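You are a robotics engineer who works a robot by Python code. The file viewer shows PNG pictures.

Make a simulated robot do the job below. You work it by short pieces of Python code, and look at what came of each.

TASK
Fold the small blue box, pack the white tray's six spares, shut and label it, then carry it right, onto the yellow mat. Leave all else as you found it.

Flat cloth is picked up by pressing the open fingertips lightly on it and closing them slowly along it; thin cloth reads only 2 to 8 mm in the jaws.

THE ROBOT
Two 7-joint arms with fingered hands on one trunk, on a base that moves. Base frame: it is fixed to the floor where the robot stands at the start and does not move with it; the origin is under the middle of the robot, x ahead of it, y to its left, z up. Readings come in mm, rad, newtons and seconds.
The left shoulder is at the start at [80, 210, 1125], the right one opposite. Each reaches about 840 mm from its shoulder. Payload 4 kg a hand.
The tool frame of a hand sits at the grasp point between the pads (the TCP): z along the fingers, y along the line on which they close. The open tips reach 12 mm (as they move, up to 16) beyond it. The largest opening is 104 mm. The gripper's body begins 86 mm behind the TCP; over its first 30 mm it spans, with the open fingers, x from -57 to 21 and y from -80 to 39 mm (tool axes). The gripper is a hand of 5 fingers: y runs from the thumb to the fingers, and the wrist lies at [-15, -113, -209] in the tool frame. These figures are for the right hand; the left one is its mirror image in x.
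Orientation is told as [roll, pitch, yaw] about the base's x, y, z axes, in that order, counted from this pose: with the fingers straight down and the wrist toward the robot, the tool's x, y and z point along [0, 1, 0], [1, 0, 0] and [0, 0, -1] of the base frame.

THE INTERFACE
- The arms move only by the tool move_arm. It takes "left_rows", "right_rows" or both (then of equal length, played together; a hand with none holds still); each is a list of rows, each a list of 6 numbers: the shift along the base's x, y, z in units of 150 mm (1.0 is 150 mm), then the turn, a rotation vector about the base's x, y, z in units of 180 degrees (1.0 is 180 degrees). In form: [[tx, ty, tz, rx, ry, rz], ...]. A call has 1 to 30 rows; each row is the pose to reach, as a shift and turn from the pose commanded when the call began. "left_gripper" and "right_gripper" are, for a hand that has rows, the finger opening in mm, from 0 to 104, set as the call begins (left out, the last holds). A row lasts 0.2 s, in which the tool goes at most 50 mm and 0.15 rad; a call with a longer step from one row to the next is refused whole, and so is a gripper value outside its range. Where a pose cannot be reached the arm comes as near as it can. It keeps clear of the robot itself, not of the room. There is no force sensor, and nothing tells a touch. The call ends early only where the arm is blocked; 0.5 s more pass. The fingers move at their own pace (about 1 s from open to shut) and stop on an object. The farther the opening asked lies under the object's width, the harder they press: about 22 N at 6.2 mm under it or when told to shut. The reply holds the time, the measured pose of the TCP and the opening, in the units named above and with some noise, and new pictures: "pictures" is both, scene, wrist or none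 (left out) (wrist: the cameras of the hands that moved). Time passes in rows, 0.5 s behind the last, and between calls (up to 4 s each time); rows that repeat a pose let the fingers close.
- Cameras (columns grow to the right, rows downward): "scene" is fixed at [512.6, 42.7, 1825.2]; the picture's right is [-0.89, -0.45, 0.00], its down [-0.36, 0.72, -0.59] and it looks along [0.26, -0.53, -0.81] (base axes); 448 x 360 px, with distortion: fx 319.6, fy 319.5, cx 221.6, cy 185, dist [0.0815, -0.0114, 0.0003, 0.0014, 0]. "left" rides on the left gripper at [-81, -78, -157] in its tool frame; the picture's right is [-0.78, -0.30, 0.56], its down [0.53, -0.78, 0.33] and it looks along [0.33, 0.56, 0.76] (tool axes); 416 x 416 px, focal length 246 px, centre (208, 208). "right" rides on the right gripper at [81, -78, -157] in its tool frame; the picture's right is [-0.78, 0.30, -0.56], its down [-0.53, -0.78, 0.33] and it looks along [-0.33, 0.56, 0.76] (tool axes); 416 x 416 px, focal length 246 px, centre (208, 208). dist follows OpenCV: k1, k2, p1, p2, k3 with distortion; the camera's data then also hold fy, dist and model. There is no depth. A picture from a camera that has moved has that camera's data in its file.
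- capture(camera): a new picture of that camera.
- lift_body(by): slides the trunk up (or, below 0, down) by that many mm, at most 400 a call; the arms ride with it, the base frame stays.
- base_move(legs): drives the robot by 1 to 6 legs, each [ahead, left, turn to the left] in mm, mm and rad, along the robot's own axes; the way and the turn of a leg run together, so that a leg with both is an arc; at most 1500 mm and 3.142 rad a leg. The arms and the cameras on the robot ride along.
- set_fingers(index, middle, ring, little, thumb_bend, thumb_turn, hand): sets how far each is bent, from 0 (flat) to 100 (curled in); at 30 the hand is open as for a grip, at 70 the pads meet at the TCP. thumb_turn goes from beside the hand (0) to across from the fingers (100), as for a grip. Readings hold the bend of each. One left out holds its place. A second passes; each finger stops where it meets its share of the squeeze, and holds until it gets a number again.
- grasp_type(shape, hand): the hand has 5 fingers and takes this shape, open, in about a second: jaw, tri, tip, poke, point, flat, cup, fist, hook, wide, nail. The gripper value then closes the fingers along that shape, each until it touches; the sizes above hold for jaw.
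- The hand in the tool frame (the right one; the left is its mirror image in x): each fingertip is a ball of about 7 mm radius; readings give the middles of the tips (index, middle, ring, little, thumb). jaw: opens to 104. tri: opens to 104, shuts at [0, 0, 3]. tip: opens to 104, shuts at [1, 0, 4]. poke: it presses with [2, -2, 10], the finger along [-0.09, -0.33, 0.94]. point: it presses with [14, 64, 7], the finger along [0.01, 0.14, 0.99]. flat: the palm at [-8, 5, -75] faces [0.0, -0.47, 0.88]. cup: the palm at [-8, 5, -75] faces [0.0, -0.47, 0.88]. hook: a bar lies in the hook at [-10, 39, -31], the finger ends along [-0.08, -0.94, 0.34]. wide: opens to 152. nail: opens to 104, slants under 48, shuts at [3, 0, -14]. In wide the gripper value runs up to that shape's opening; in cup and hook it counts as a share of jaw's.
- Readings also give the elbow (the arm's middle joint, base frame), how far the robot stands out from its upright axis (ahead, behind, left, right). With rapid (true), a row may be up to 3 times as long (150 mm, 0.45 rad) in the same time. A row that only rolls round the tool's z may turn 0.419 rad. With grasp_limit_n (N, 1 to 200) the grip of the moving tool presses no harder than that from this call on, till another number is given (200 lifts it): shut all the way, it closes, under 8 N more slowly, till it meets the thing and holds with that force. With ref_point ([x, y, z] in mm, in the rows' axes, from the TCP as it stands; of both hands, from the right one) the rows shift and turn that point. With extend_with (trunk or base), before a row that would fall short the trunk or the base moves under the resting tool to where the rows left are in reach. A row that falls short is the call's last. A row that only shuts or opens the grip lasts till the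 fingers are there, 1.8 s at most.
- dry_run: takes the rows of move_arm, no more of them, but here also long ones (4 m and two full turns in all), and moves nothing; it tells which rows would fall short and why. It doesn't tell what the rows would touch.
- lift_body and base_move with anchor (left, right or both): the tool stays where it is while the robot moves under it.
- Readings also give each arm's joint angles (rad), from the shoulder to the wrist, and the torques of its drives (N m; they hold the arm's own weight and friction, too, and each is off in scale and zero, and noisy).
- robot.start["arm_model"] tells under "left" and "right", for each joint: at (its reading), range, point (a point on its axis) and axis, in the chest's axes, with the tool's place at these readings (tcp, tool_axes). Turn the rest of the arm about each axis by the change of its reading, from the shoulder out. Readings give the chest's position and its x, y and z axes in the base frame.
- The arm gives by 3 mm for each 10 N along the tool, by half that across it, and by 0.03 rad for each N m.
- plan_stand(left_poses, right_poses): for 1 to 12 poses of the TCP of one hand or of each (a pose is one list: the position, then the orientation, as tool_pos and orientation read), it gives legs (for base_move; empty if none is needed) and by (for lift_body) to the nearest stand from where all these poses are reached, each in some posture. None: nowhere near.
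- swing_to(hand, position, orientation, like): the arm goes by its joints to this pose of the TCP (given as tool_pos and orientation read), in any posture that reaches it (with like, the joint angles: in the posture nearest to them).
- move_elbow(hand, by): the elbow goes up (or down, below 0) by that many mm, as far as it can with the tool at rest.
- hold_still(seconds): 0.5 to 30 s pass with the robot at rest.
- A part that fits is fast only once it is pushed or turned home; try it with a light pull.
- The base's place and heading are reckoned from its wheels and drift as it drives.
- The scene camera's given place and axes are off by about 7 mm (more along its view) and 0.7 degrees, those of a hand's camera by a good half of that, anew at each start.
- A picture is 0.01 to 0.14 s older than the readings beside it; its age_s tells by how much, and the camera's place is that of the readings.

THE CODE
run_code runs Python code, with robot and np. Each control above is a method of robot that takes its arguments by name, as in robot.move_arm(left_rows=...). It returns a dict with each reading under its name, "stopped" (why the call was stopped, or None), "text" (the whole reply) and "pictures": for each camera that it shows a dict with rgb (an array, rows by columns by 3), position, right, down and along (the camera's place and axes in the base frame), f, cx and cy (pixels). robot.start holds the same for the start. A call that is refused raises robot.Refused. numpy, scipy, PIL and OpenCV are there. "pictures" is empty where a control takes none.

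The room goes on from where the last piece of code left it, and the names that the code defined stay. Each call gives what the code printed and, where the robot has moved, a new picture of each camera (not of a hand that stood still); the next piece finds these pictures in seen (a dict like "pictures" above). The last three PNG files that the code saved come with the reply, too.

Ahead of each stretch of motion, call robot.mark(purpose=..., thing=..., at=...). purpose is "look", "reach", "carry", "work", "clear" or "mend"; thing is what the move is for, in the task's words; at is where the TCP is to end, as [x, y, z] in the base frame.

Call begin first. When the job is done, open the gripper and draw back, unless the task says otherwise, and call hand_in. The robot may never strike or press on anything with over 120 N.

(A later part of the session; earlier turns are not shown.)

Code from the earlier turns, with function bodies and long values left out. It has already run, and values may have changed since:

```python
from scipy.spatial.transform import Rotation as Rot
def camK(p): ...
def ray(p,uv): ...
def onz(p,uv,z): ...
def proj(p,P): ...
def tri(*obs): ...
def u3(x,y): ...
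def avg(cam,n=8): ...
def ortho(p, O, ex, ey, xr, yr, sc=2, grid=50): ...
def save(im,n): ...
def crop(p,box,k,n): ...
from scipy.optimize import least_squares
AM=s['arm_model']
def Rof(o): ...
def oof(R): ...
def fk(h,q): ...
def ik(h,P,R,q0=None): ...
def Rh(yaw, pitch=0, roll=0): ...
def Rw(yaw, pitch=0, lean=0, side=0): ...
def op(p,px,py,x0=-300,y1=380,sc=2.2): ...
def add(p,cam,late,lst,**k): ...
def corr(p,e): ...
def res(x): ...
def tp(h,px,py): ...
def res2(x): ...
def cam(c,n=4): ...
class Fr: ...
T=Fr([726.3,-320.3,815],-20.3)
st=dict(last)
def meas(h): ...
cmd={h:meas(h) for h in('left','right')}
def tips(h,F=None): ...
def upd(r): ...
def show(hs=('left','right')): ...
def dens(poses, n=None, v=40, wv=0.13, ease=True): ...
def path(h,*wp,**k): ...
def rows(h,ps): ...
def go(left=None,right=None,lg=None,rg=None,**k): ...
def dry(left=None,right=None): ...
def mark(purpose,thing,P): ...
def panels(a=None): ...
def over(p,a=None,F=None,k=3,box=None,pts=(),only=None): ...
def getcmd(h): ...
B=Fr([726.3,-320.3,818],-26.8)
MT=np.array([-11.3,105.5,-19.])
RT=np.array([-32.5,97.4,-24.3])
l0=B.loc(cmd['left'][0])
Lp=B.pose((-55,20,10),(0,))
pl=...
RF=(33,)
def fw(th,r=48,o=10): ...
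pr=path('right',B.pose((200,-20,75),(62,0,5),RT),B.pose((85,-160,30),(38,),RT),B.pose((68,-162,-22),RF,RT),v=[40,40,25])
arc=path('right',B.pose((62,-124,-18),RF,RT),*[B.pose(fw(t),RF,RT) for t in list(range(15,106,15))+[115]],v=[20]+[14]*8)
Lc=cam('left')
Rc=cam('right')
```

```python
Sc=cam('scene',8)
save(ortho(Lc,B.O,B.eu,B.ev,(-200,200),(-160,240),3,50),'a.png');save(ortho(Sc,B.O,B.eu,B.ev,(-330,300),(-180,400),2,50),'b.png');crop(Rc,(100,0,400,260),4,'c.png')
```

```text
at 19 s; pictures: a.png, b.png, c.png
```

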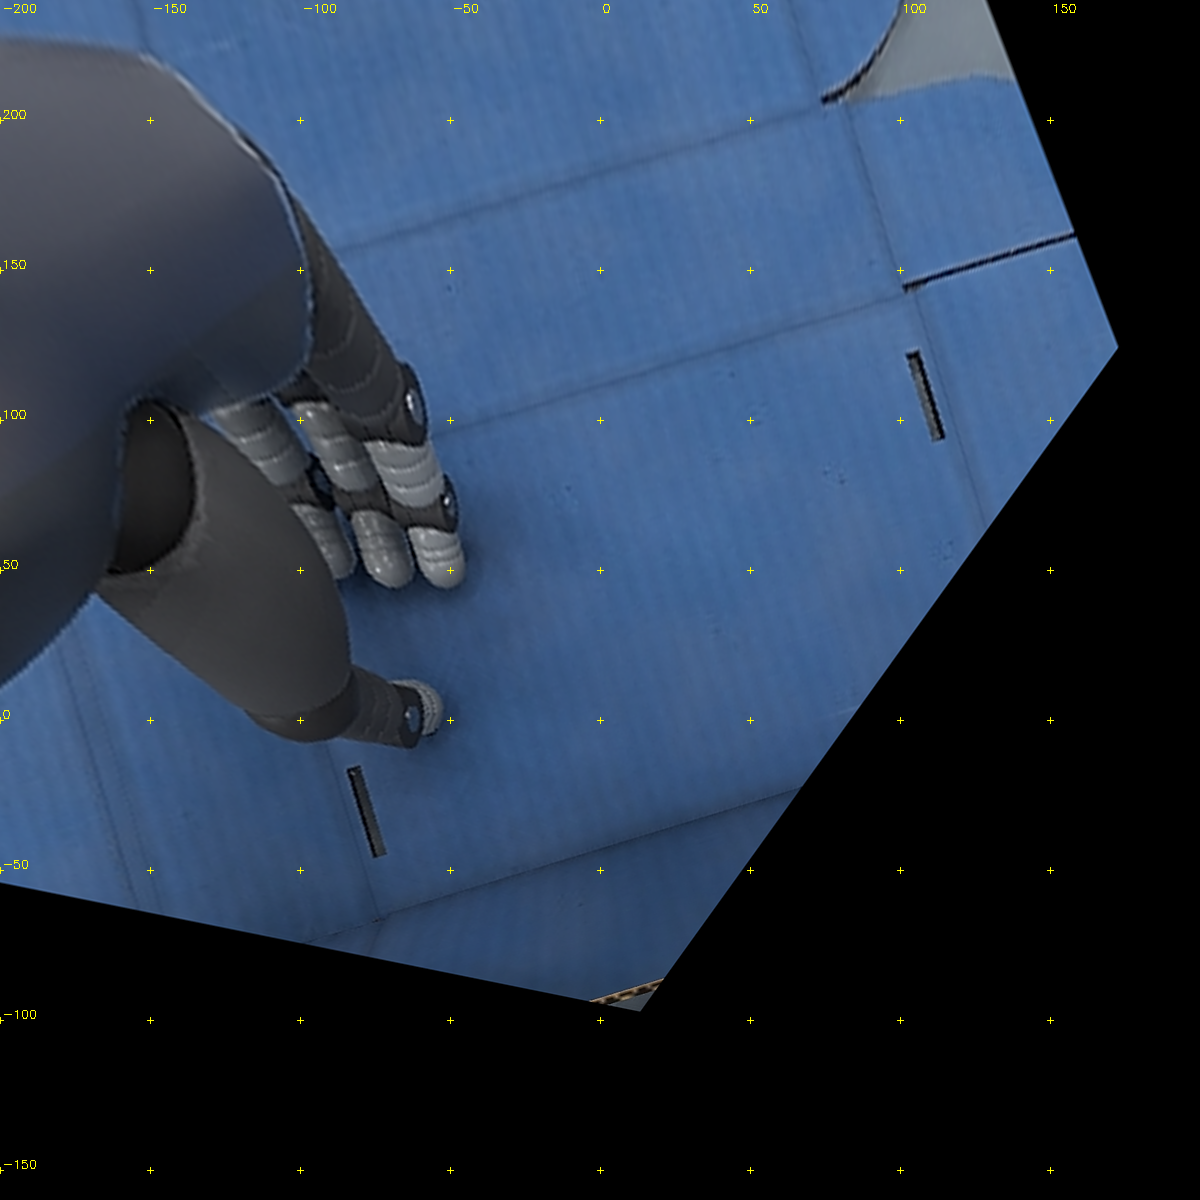

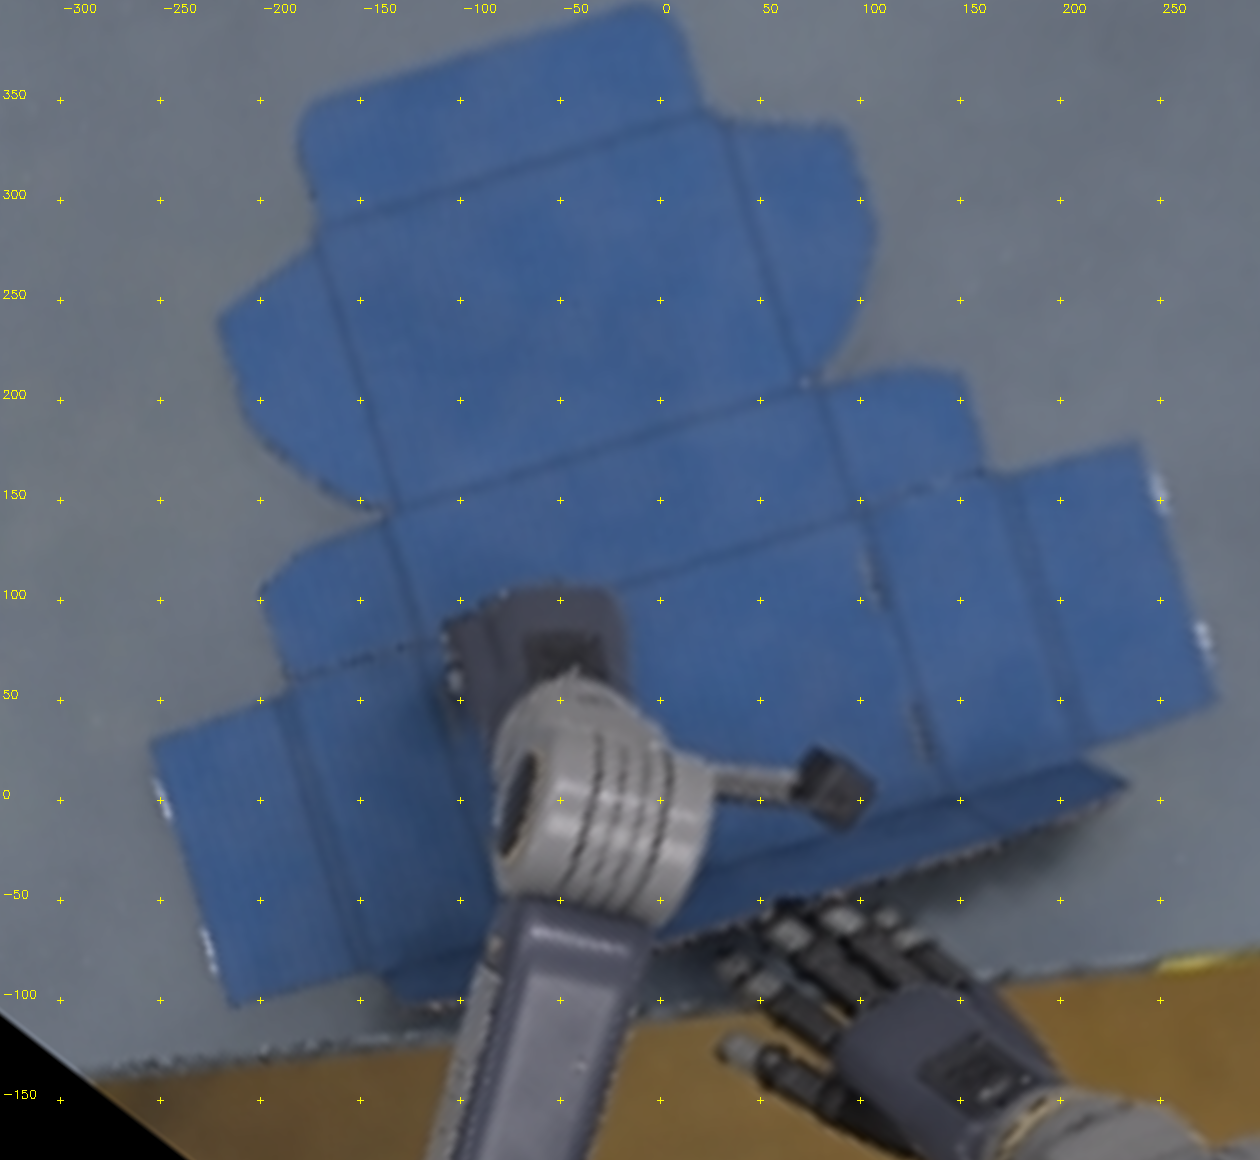

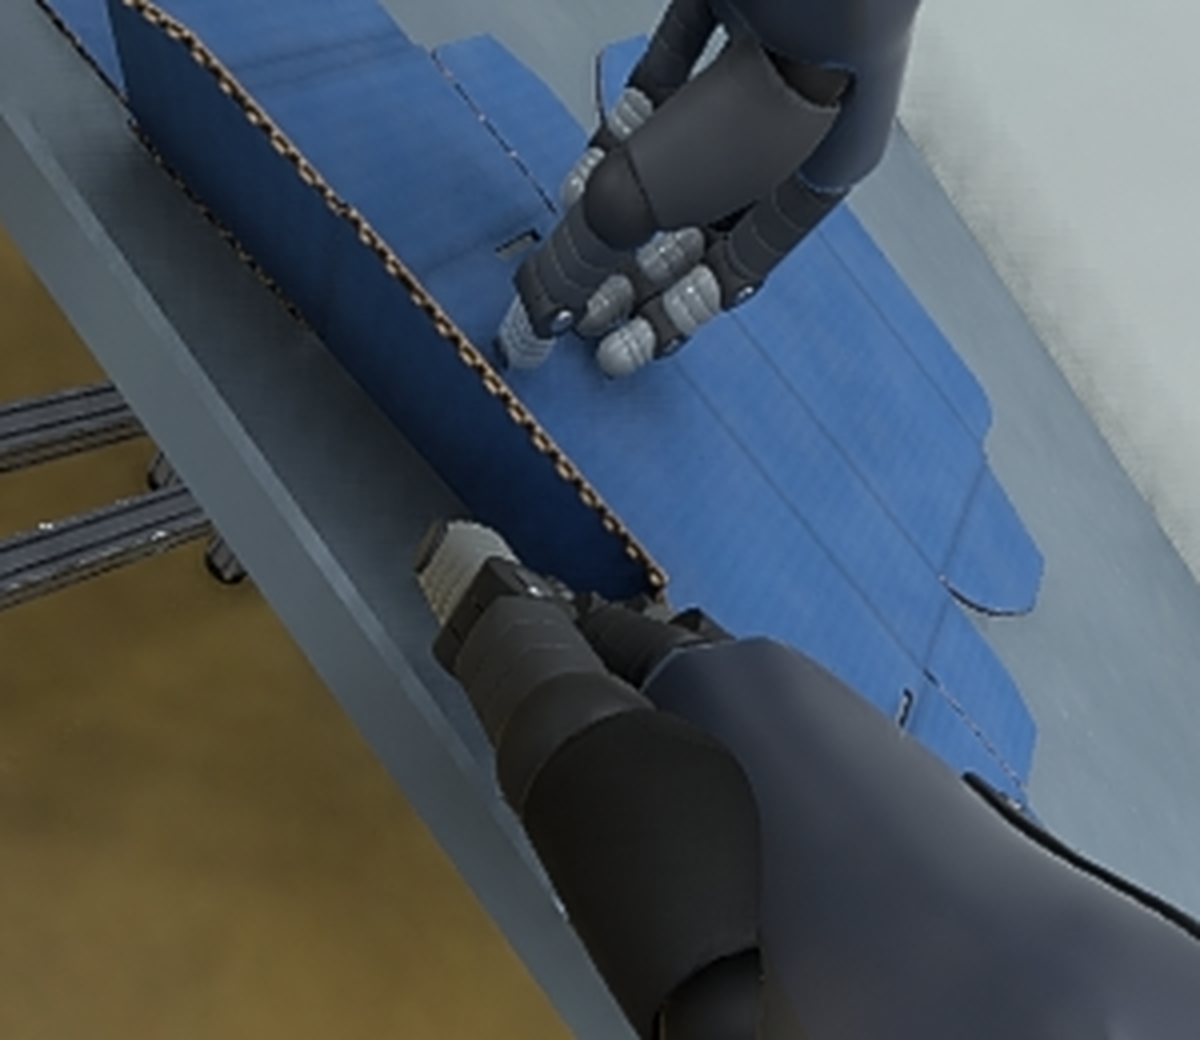

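```python
def cuv(box,k): return lambda x,y:((x+.5)/k-.5+box[0],(y+.5)/k-.5+box[1])
def ouv(p,F,x0,y1,sc): return lambda x,y:proj(p,F.P(x/sc+x0,y1-y/sc,0))[0]
def fit(obs,F,a,free=(),pose=True,z=False,tilt=False):
    # obs: (picture, panel, vertex | (i,j) edge | 'c' centre, uv)
    def un(x):
        G=Fr(F.P(x[0],x[1],x[2]),F.hd+x[3]);b={**a,**dict(zip(free,x[4:]))};return G,b
    def f(x):
        G,b=un(x);pg=panels(b);o=[]
        for p,n,i,uv in obs:
            if isinstance(i,tuple):
                A,Bq=G.P(pg[n][i[0]]),G.P(pg[n][i[1]]);c,v=ray(p,uv);nn=np.cross(A-c,Bq-c);o.append(p['f']*v@nn/np.linalg.norm(nn))
            else: o+=list(proj(p,G.P(pg[n].mean(0) if i=='c' else pg[n][i]))[0]-uv)
        w=.02 if pose else 100
        return np.r_[o,x[0]*w,x[1]*w,x[2]*(.3 if z else 100),x[3]*w,(x[4:]-[a.get(k,0) for k in free])*.003]
    r=least_squares(f,np.r_[0,0,0,0,[a.get(k,0) for k in free]]);G,b=un(r.x)
    print('shift',r.x[:4].round(1),'T',T.loc(G.O).round(1),round(G.hd-T.hd,1),{k:round(float(b[k]),1) for k in free},'res',r.fun[:-4-len(free)].round(1));return G,b
l=ouv(Lc,B,-200,240,3);c=cuv((100,0),4);o=ouv(Sc,B,-330,400,2)
B,A=fit([(Lc,'slotL-1','c',l(367,811)),(Lc,'slotR1','c',l(925,396)),(Lc,'L',1,l(822,101)),(Lc,'F',(2,3),l(630,990)),(Rc,'F',(2,3),c(450,330)),(Rc,'F',(2,3),c(640,552)),(Rc,'slotL-1','c',c(515,243)),(Rc,'L',1,c(944,580)),(Sc,'IR',1,o(1219,700)),(Sc,'IR',2,o(1139,439)),(Sc,'IL',1,o(234,1007)),(Sc,'IL',2,o(149,742)),(Sc,'FR',2,o(1131,785))],B,dict(F=70),['F'],z=True)
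print(tips('left'),tips('right'))
save(np.hstack([over(Lc,A,k=2),over(Rc,A,k=2)]),'a.png')
```

```text
shift [14.3 42.   4.1 16.5] T [18.9 40.1  7.1] 10.0 {'F': 51.9} res [ -7.4  -3.3  -1.7  -6.2  -2.1  -4.8   1.6  -1.4  -0.8 -25.6  14.3   1.   -0.6   0.8  -0.9   0.6  -1.3  -1.7  -1.6  -0.7  -2.2   1.3  -1. ]
[[ -59.07   19.19   10.13]
 [ -75.2    23.51    9.36]
 [ -89.96   29.81   13.4 ]
 [-105.09   36.53   23.64]
 [ -79.44  -22.56    9.5 ]] [[ -22.49 -132.36   35.22]
 [  -5.91 -114.78   34.3 ]
 [  18.13 -116.34   38.68]
 [  45.75 -134.72   47.24]
 [ -40.73 -173.7    62.63]]
at 19 s; pictures: a.png
```

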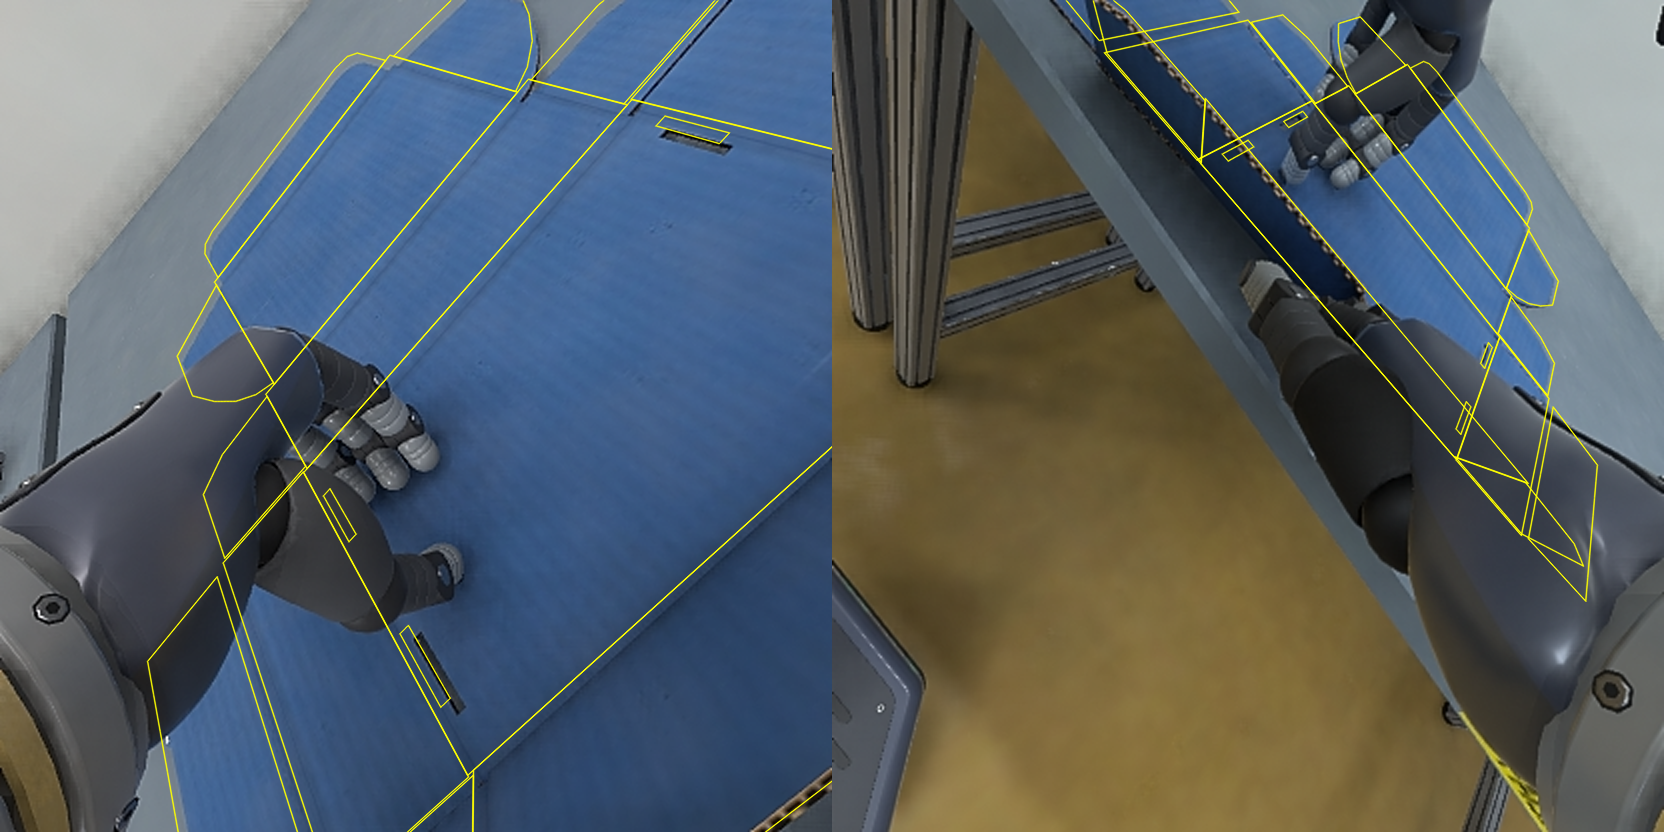

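```python
B=Fr([726.3,-320.3,818],-26.8)
B,A=fit([(Lc,'slotL-1','c',l(367,811)),(Lc,'slotR1','c',l(925,396)),(Lc,'L',1,l(822,101)),(Lc,'F',(2,3),l(630,990)),(Rc,'F',(2,3),c(450,330)),(Rc,'F',(2,3),c(640,552)),(Rc,'slotL1','c',c(515,243)),(Rc,'L',1,c(944,580)),(Sc,'IR',1,o(1219,700)),(Sc,'IR',2,o(1139,439)),(Sc,'IL',1,o(234,1007)),(Sc,'IL',2,o(149,742)),(Sc,'FR',2,o(1131,785))],B,dict(F=70),['F'],z=True)
print(tips('left'),tips('right'))
save(np.hstack([over(Lc,A,k=2),over(Rc,A,k=2)]),'a.png')
```

```text
shift [14.9 39.4 -0.3 17.1] T [19.2 37.4  2.7] 10.6 {'F': 55.7} res [-1.5  0.8  0.1 -1.  -0.6  0.1 -0.2  0.1  0.3 -0.3  1.6 -2.   0.4  0.8 -0.4  0.4 -0.5 -0.  -0.3  0.7 -0.5  0.9 -1.2]
[[ -58.7    22.45   14.47]
 [ -74.79   26.93   13.7 ]
 [ -89.48   33.38   17.74]
 [-104.54   40.25   27.98]
 [ -79.49  -19.1    13.84]] [[ -23.64 -129.46   39.55]
 [  -6.88 -112.04   38.64]
 [  17.14 -113.85   43.02]
 [  44.58 -132.5    51.58]
 [ -42.29 -170.61   66.96]]
at 19 s; pictures: a.png
```

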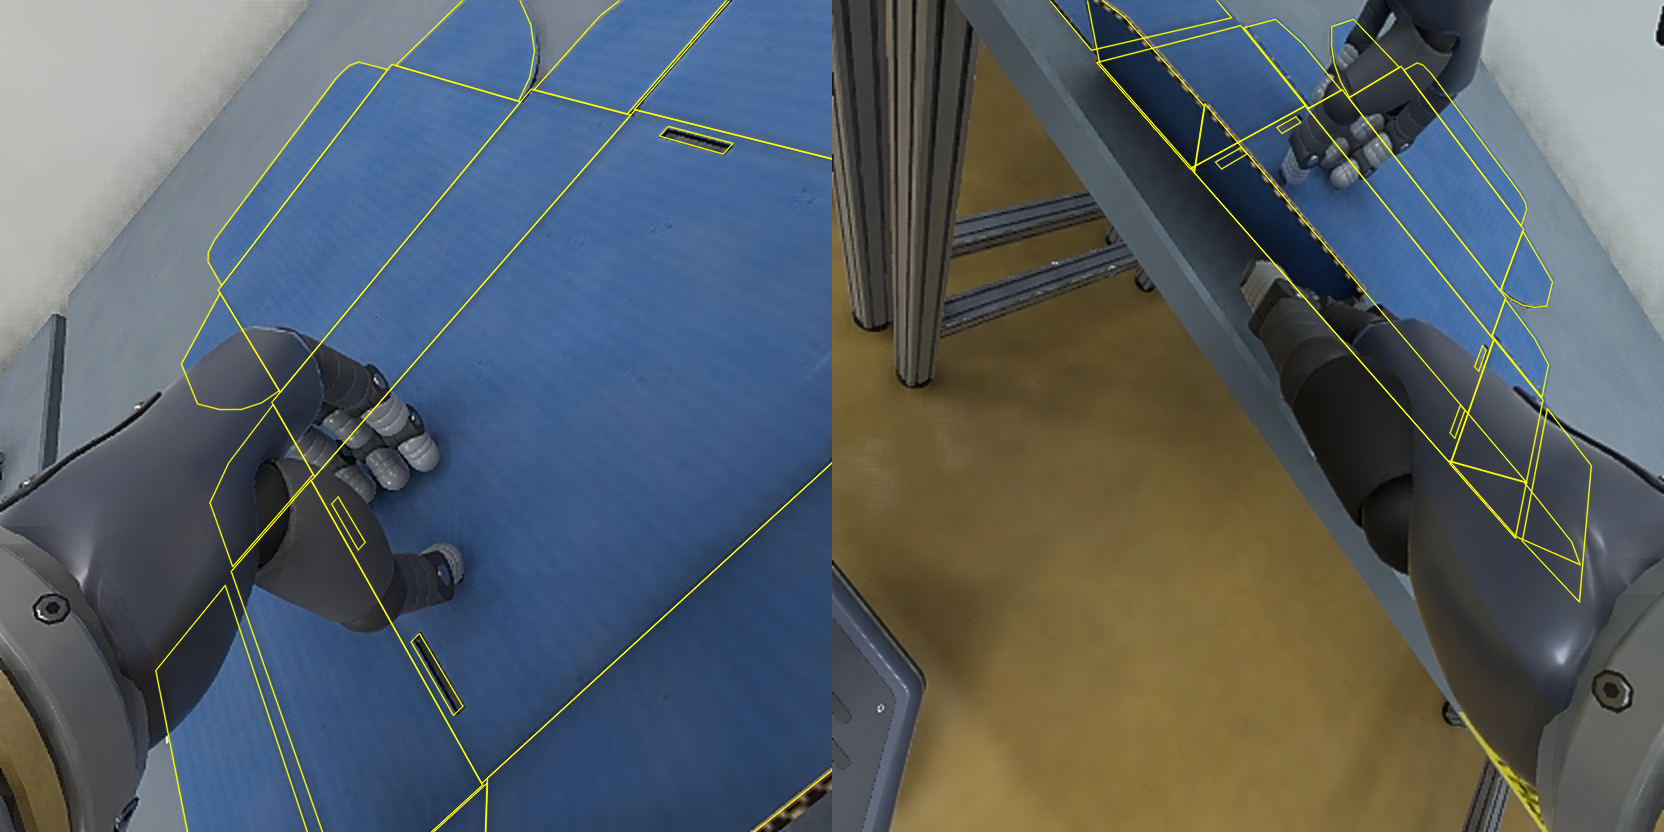

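```python
def fw(th,r=50,o=9.5,u=15):
    t=np.radians(th);return (u,-75-r*np.cos(t)-o*np.sin(t),r*np.sin(t)-o*np.cos(t))
RF=(20,)
pr=path('right',B.pose((15,-135,30),RF,RT),v=8)
Lp=B.pose((0,10,3),(-90,))
pl=path('left',(cmd['left'][0]+[0,0,14],cmd['left'][1]),B.pose((-55,3,42),(-28,)),B.pose((-5,10,40),(-82,)),B.pose((0,10,20),(-90,)),Lp,v=[5,20,30,14,7])
dry(pl,pr)
mark('mend','small blue box',Lp[0])
go(pl,pr,lg=90)
show()
Lc=cam('left');Rc=cam('right')
save(np.hstack([over(Lc,dict(F=35),k=2),over(Rc,dict(F=35),k=2)]),'a.png')
```

```text
left 16 every row is in reach
left fingertips at the last pose, as now bent (base frame): [[755.0, -373.0, 817.0], [772.0, -376.0, 817.0], [787.0, -380.0, 821.0], [803.0, -385.0, 833.0], [771.0, -330.0, 818.0]]
right 4 every row is in reach
right fingertips at the last pose, as now bent (base frame): [[607.0, -302.0, 843.0], [623.0, -320.0, 842.0], [618.0, -344.0, 847.0], [598.0, -369.0, 856.0], [566.0, -279.0, 870.0]]
t 22.8 stopped None
left tcp [ 0.9 10.  15.8] err [ 0.9 -0.  12.8] rot [-0.9 -0.4 -0.4] gap 87.7 bend [35.0, 37.0, 35.0, 36.0, 36.0, 98.0]
  tips [[53.0, 4.0, 12.6], [51.6, 20.5, 13.8], [53.9, 37.1, 16.9], [53.6, 52.1, 33.5], [-52.6, 9.6, 11.5]]
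  q [-0.168, 0.862, -0.14, 0.815, 0.705, -1.384, -1.161] tau [0.42, 3.91, -1.14, 0.25, -1.42, 0.24, -0.21]
right tcp [  17.7 -238.1    5.4] err [-0.1 -0.4 -0.3] rot [ 0.3  0.2 -0.9] gap 0.0 bend [2.0, 0.0, 1.0, 2.0, 70.0, 0.0]
  tips [[-22.9, -153.8, 25.7], [-7.5, -135.2, 24.9], [16.5, -135.2, 27.9], [45.3, -152.0, 37.8], [-38.6, -196.4, 52.7]]
  q [0.504, -0.351, -0.672, 2.164, 0.047, -1.293, -0.438] tau [0.01, -0.6, -2.39, 3.86, 0.76, 1.26, 0.04]
at 23 s; pictures: scene, right, left, a.png
```

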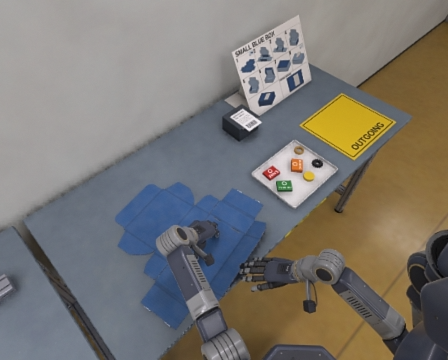

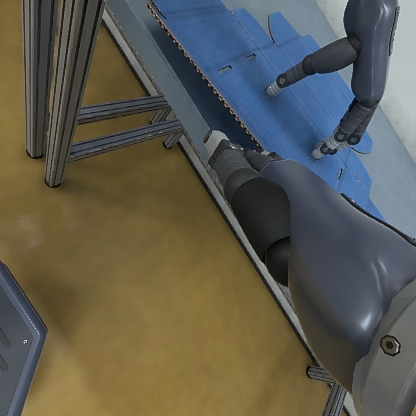

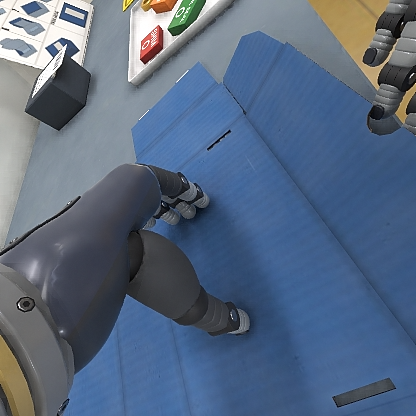

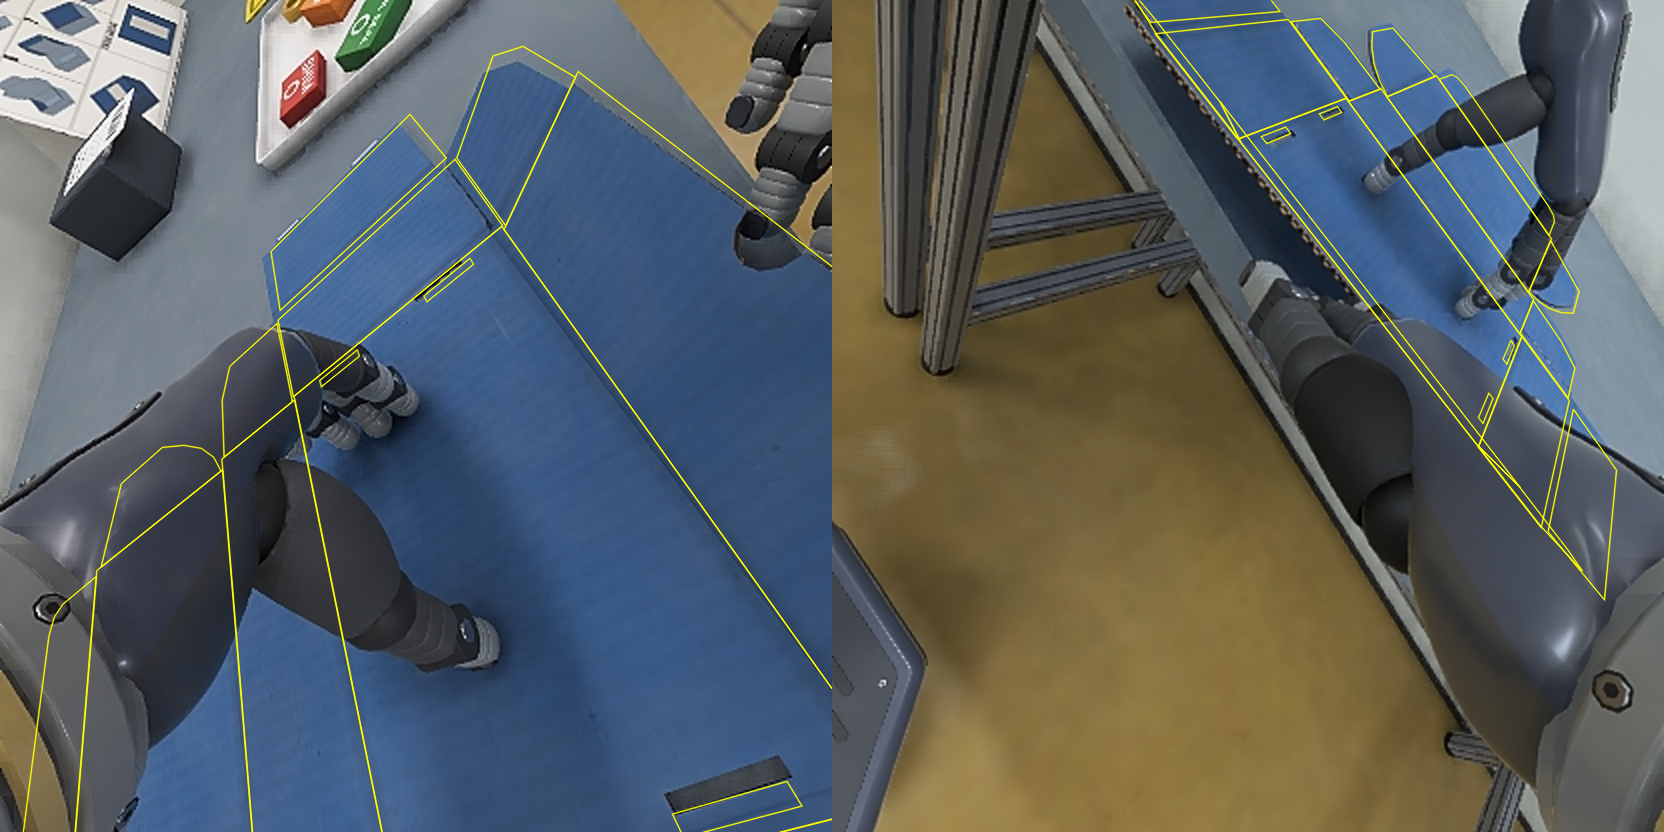

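```python
c=cuv((0,0),2);d=lambda x,y:c(x-832,y)
B,A=fit([(Lc,'slotL-1','c',c(728,786)),(Lc,'slotR-1','c',c(436,280)),(Lc,'IR',1,c(401,124)),(Lc,'IR',2,c(262,260)),(Lc,'FR',3,c(521,62)),(Rc,'F',(2,3),d(1250,162)),(Rc,'slotL-1','c',d(1281,133))],B,dict(F=30),['F'])
def fr(th,r=50): return B.pose(fw(th,r),RF,RT)
arc=path('right',*[fr(t) for t in range(45,136,15)],v=14)
mark('work','small blue box',arc[-1][0])
go(right=arc);show()
Lc=cam('left');Rc=cam('right')
save(np.hstack([over(Lc,dict(F=135),k=2),over(Rc,dict(F=135),k=2)]),'a.png')
go(right=path('right',fr(110),fr(85),B.pose((15,-105,52),RF,RT),v=25));show(['right'])
Lc=cam('left');Rc=cam('right')
save(np.hstack([over(Lc,dict(F=90),k=2),over(Rc,dict(F=90),k=2)]),'b.png')
```

```text
shift [ 2.8  2.1 -0.   1.6] T [21.6 40.   2.7] 12.1 {'F': 28.5} res [-0.7  2.1  0.7  0.9 -2.  -1.3  0.2 -0.9 -1.8 -2.2  2.2 -0.8  3.6]
t 24.9 stopped None
left tcp [-2.5  8.3 16. ] err [ 0.1  0.3 13. ] rot [-1.2 -0.3 -0.4] gap 89.5 bend [35.0, 36.0, 35.0, 36.0, 36.0, 98.0]
  tips [[49.4, 0.9, 13.0], [48.4, 17.7, 13.0], [51.2, 33.9, 17.3], [51.2, 49.0, 33.9], [-56.1, 9.9, 12.1]]
  q [-0.164, 0.86, -0.138, 0.82, 0.707, -1.388, -1.162] tau [-0.82, 4.96, -1.19, -0.27, -1.21, 0.62, -0.15]
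right tcp [  16.3 -152.3   18.8] err [-1.5 -3.3  1. ] rot [ 0.2 -0.6 -0.3] gap 0.0 bend [2.0, 0.0, 1.0, 2.0, 70.0, 0.0]
  tips [[-25.2, -68.7, 40.2], [-10.5, -47.3, 41.4], [14.7, -51.7, 40.6], [44.0, -64.2, 53.4], [-40.4, -111.9, 66.7]]
  q [0.471, 0.112, -0.77, 1.922, 0.222, -1.358, -0.199] tau [0.54, 4.73, 0.21, 2.8, -0.13, 1.44, 0.1]
t 25.9 stopped None
right tcp [  17.  -206.5   26.7] err [-0.8  1.1 -1. ] rot [ 0.2 -0.2 -0.7] gap 0.0 bend [1.0, 0.0, 1.0, 2.0, 70.0, 0.0]
  tips [[-24.2, -122.6, 47.6], [-7.7, -100.5, 49.5], [16.2, -107.3, 47.7], [43.2, -119.8, 60.0], [-39.5, -165.4, 74.2]]
  q [0.51, -0.12, -0.716, 2.115, 0.143, -1.414, -0.339] tau [-0.32, 2.64, -1.84, 2.95, 0.46, 0.87, 0.1]
at 26 s; pictures: scene, right, a.png, b.png
```

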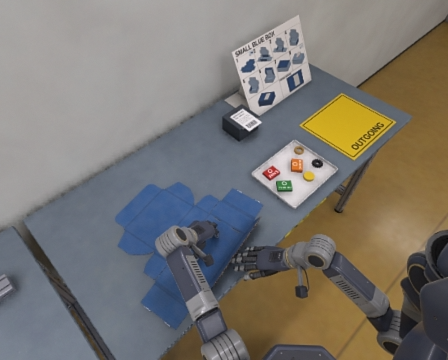

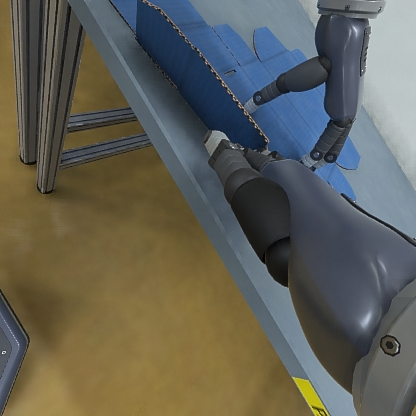

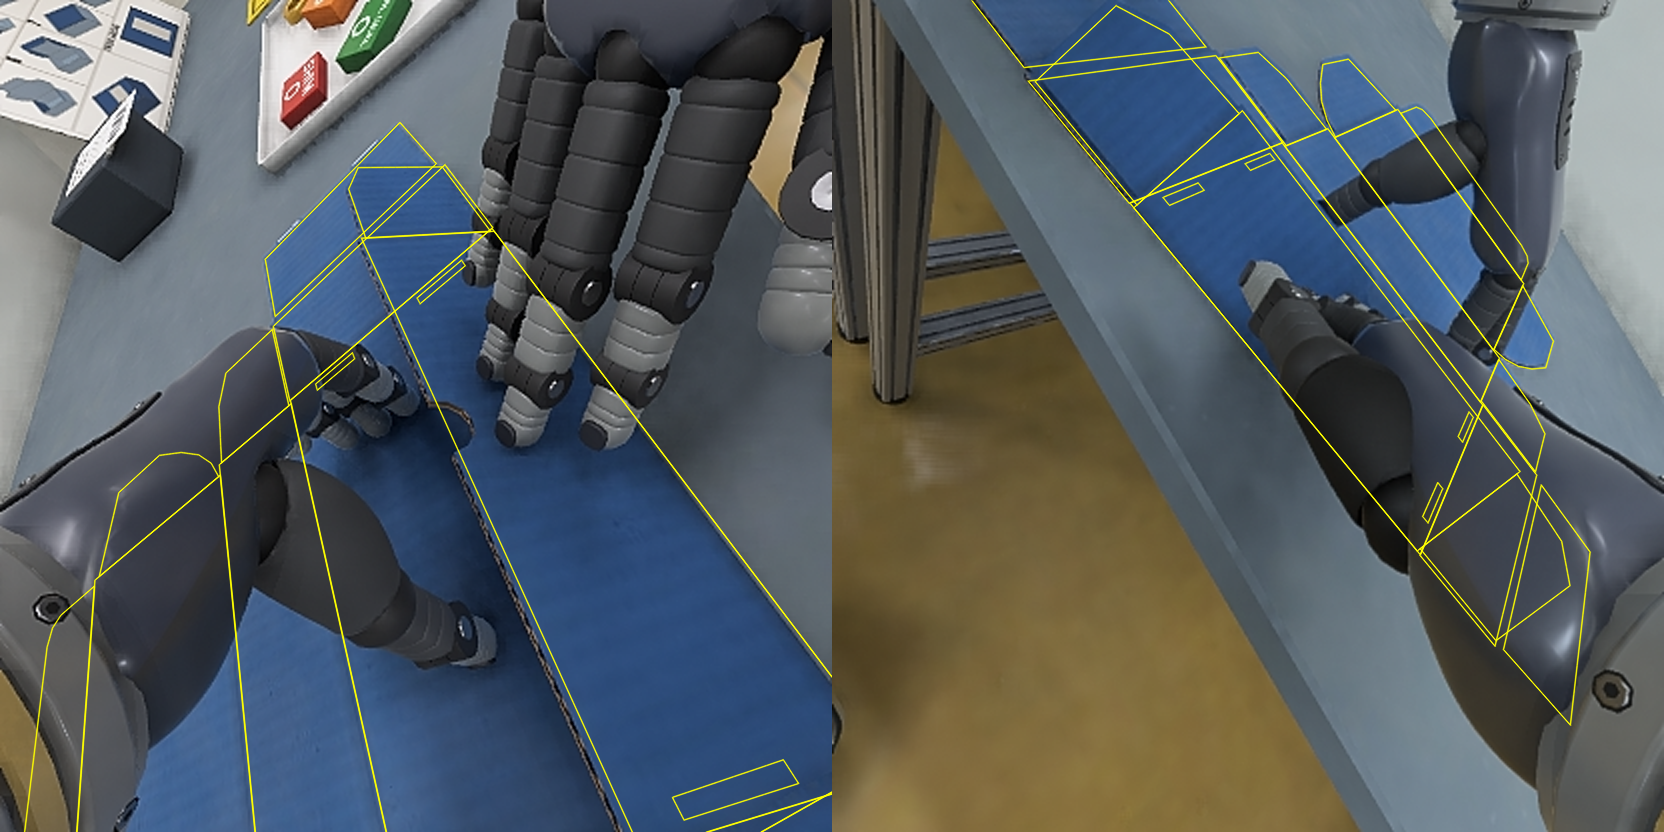

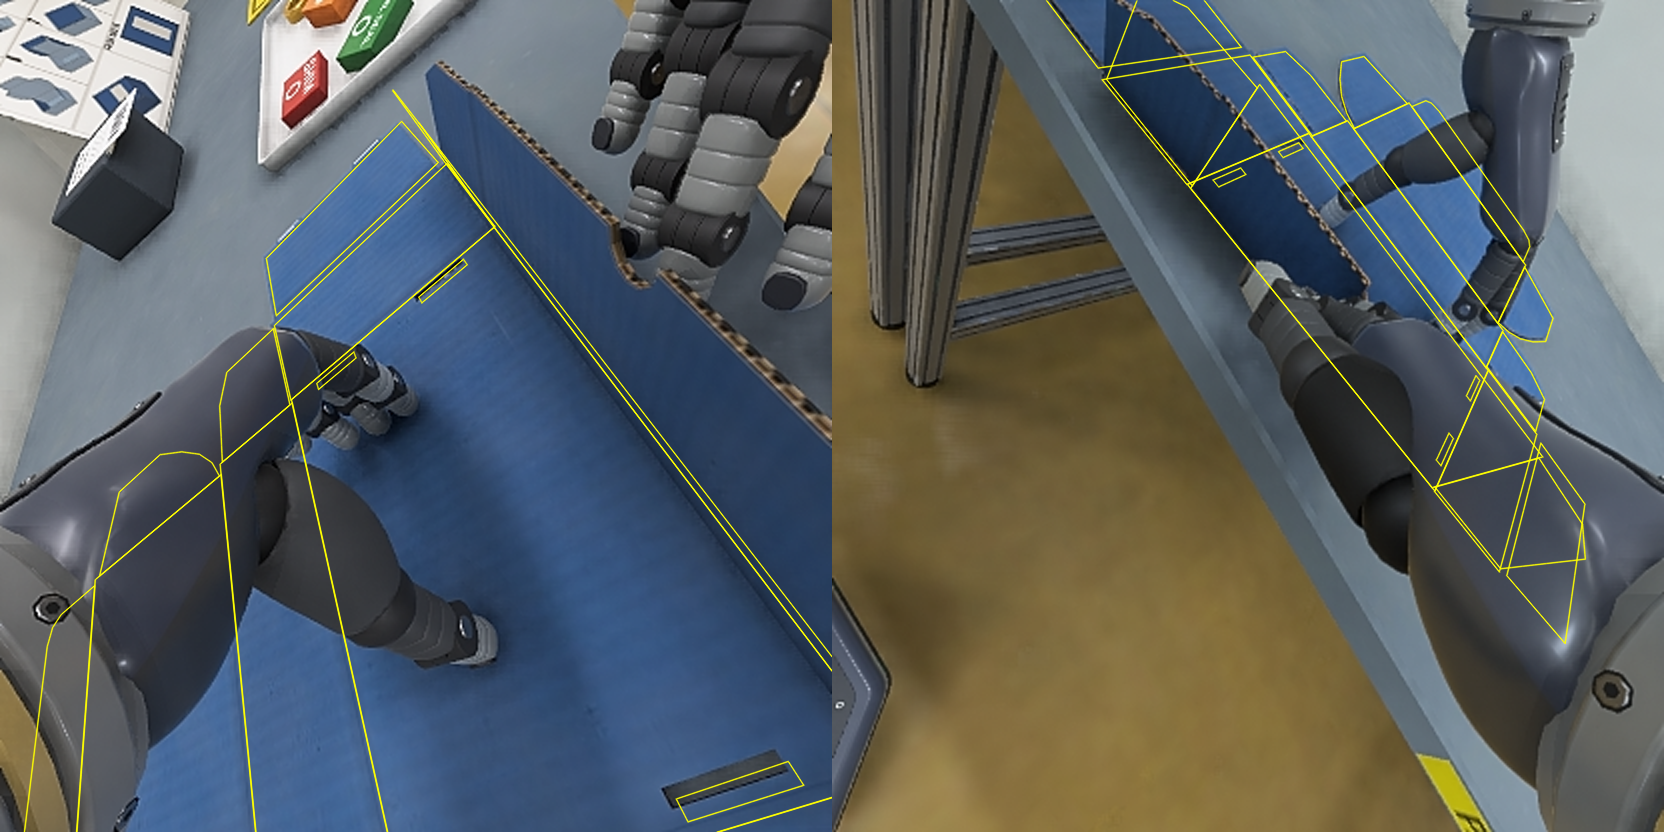

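```python
B,A=fit([(Lc,'slotL-1','c',c(725,780)),(Lc,'slotR-1','c',c(440,281)),(Lc,'IR',1,c(401,122)),(Lc,'IR',2,c(265,259)),(Lc,'F',(2,3),c(570,170)),(Lc,'F',(2,3),c(800,402)),(Rc,'F',(2,3),d(1300,185))],B,dict(F=72),['F'])
Rp=B.pose((40,-150,55),RF,RT)
mark('clear','small blue box',Rp[0])
go(right=path('right',Rp,v=25));show(['right'])
Lc=cam('left');Rc=cam('right')
save(np.hstack([over(Lc,A,k=2),over(Rc,A,k=2)]),'a.png')
```

```text
shift [ 2.7  0.9  0.  -0.1] T [24.1 41.4  2.7] 12.1 {'F': 68.9} res [ 0.3  0.6 -0.4 -1.1 -0.7 -1.1 -0.  -1.4 -2.5  0.3  3. ]
t 27.3 stopped None
right tcp [  42.6 -254.2   31. ] err [-0.1 -1.6  0.3] rot [ 0.3 -0.1 -0.6] gap 0.0 bend [1.0, 0.0, 1.0, 2.0, 70.0, 0.0]
  tips [[1.3, -170.4, 51.8], [18.0, -150.8, 50.9], [41.5, -153.3, 51.2], [70.4, -167.8, 63.1], [-13.8, -213.1, 78.6]]
  q [0.588, -0.323, -0.574, 2.258, 0.195, -1.449, -0.595] tau [-0.48, 0.19, -2.85, 3.28, 0.68, 0.72, 0.11]
at 27 s; pictures: scene, right, a.png
```

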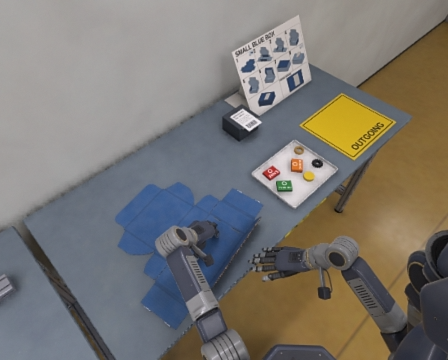

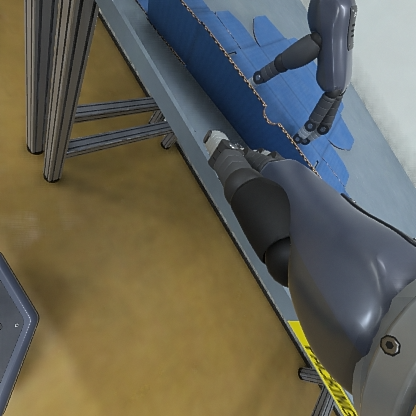

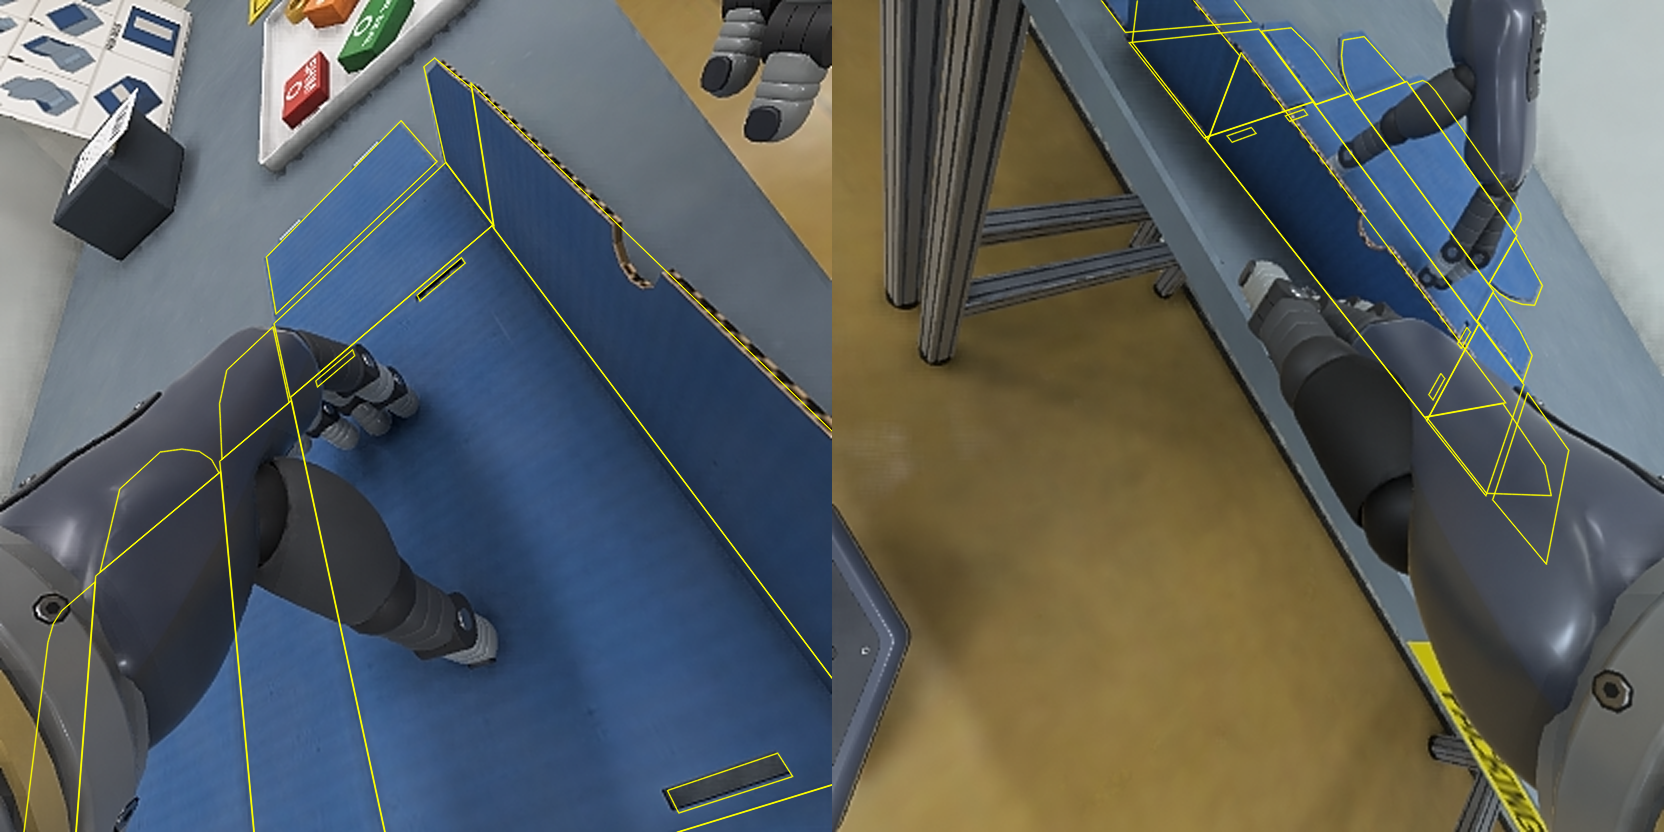

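```python
def jac(h,q):
    m=AM[h];R=np.eye(3);t=np.zeros(3);pts=[];ax=[]
    for i in range(7):
        p=np.array(m['point'][i]);a=np.array(m['axis'][i]);a=a/np.linalg.norm(a)
        pts.append(R@p+t);ax.append(R@a)
        Ri=Rot.from_rotvec(a*(q[i]-m['at'][i])).as_matrix();t=R@(p-Ri@p)+t;R=R@Ri
    return np.array(pts)/1e3,np.array(ax),(R@np.array(m['tcp'])+t)/1e3,R@np.array(m['tool_axes']).T
def greg(h,q):
    P,a,tcp,Rt=jac(h,q);g=np.array([0,0,9.81]);Y=np.zeros((7,6))
    for j,(X,n) in enumerate([(P[3],3),(P[5],5)]):
        for i in range(n): Y[i,j]=a[i]@np.cross(X-P[i],g)
    for k in range(3):
        for i in range(7): Y[i,2+k]=a[i]@np.cross(Rt[:,k]*.1*(-1 if h=='left' and k==0 else 1),g)
    Y[:3,5]=0
    for i in range(3): Y[i,5]=a[i]@np.cross(np.cross(a[3],P[3]-P[1]),g)*0
    return Y[:,:5]
FREE=[('right',[1.019,1.019,-0.429,1.843,0.855,-2.014,0.017],[0,13.1,2.58,.42,.06,.92,.08]),('right',[0.428,1.323,-0.635,0.042,1.337,-1.407,-2.114],[0.01,19.93,0.02,2.57,1.41,-0.29,0.12]),('right',[0.358,-0.773,-0.515,2.142,-0.049,-0.857,-0.501],[-0.48,-5.1,-3.33,3.8,0.68,0.97,0.05]),('right',[0.51,-0.12,-0.716,2.115,0.143,-1.414,-0.339],[-0.32,2.64,-1.84,2.95,0.46,0.87,0.1]),('right',[0.588,-0.323,-0.574,2.258,0.195,-1.449,-0.595],[-0.48,0.19,-2.85,3.28,0.68,0.72,0.11]),('left',[-0.367,1.065,-0.084,1.428,-0.19,-1.888,0.314],[-0.04,12.9,-0.2,3.88,-0.12,0.88,-0.03]),('left',[-0.333,0.377,-0.112,1.637,-0.162,-1.395,0.311],[-0.24,8.08,-0.18,6.04,-0.23,0.89,0.01])]
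WT=np.array([.5,.7,.4,.4,.12,.12,.06])
def gfit():
    global GP
    Y=np.vstack([greg(h,q)/WT[:,None] for h,q,t in FREE]);b=np.concatenate([np.array(t)/WT for h,q,t in FREE])
    GP=np.linalg.lstsq(Y,b,rcond=None)[0];return (b-Y@GP).reshape(-1,7)*WT
print(gfit(),GP)
def force(h,q=None,tau=None,at=(0,0,10),F=None):
    q=st[h+'_joint angles'] if q is None else q;tau=st[h+'_joint torques'] if tau is None else tau
    P,a,tcp,Rt=jac(h,q);X=tcp+Rt@np.array(at)/1e3
    J=np.array([np.cross(a[i],X-P[i]) for i in range(7)]);d=np.array(tau)-greg(h,q)@GP
    f=np.linalg.lstsq(J/WT[:,None],d/WT,rcond=None)[0];fb=np.array(st['chest axes']).T@f
    F=F or B;return np.array([fb@F.eu,fb@F.ev,fb[2]]).round(1)
print('56',force('right',[0.483,-0.215,-0.777,2.142,-0.023,-1.361,-0.204],[0.05,2.11,-3.0,4.29,0.8,2.55,-0.01],MT))
print('28',force('right',[0.504,-0.351,-0.672,2.164,0.047,-1.293,-0.438],[0.01,-0.6,-2.39,3.86,0.76,1.26,0.04],MT))
print('135',force('right',[0.471,0.112,-0.77,1.922,0.222,-1.358,-0.199],[0.54,4.73,0.21,2.8,-0.13,1.44,0.1],MT))
print('L first',force('left',[-0.326,0.361,-0.11,1.595,-0.154,-1.326,0.305],[0.25,4.07,0.09,1.39,0.03,-0.31,-0.04]),'drag',force('left',[-0.408,0.202,-0.152,1.799,-0.29,-1.435,0.513],[-0.13,1.58,-0.59,0.88,0.58,-0.63,-0.16]),'now',force('left'),force('right',at=MT))
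```

```text
[[ 0.01  0.75  0.71 -1.14  0.01 -0.12 -0.  ]
 [ 0.01  2.9  -0.73 -0.77  0.38 -0.05  0.04]
 [-0.48  0.61 -1.92 -0.91  0.17  0.12 -0.03]
 [-0.33  1.72 -1.54 -1.55  0.01 -0.07  0.02]
 [-0.49  1.62 -2.18 -1.1   0.   -0.07  0.03]
 [-0.04 -1.93 -0.22  0.62  0.11 -0.14 -0.11]
 [-0.24 -0.77 -0.28  1.42 -0.03 -0.13 -0.07]] [3.25 1.4  0.14 1.05 1.37]
56 [-3.7  9.9 -1.4]
28 [-2.1  4.7 -2.1]
135 [-0.9  7.1 -4.3]
L first [-1.  -1.5 -8.4] drag [-0.5 -3.5 -9.5] now [  1.4   3.  -18.5] [-1.9  3.8 -3.1]
at 27 s; pictures: none, as the robot has not moved
```

```python
mark('reach','small blue box',B.P(25,-65,20))
upd(robot.set_fingers(thumb_bend=100,thumb_turn=70,hand='right'));print(st['right_fingertips'],st['right_bend'])
Lc=cam('left');Rc=cam('right')
save(np.hstack([over(Lc,A,k=2,only=[]),over(Rc,A,k=2,only=[])]),'a.png')
B3=Fr(T.P(10,-63,2.7),T.hd)
print(T.loc(B.P(77,-70,0)),T.loc(B.P(-27,-70,0)),T.loc(cmd['left'][0]))
```

```text
[[11.2, 92.9, -20.5], [-11.1, 105.8, -19.7], [-32.4, 95.6, -20.1], [-54.7, 74.0, -32.5], [42.5, 42.3, -46.5]] [1.0, 0.0, 1.0, 2.0, 99.0, 5.0]
[114.   -10.93   2.71] [ 12.3  -32.65   2.71] [17.4  47.26  5.71]
at 29 s; pictures: scene, right, a.png
```

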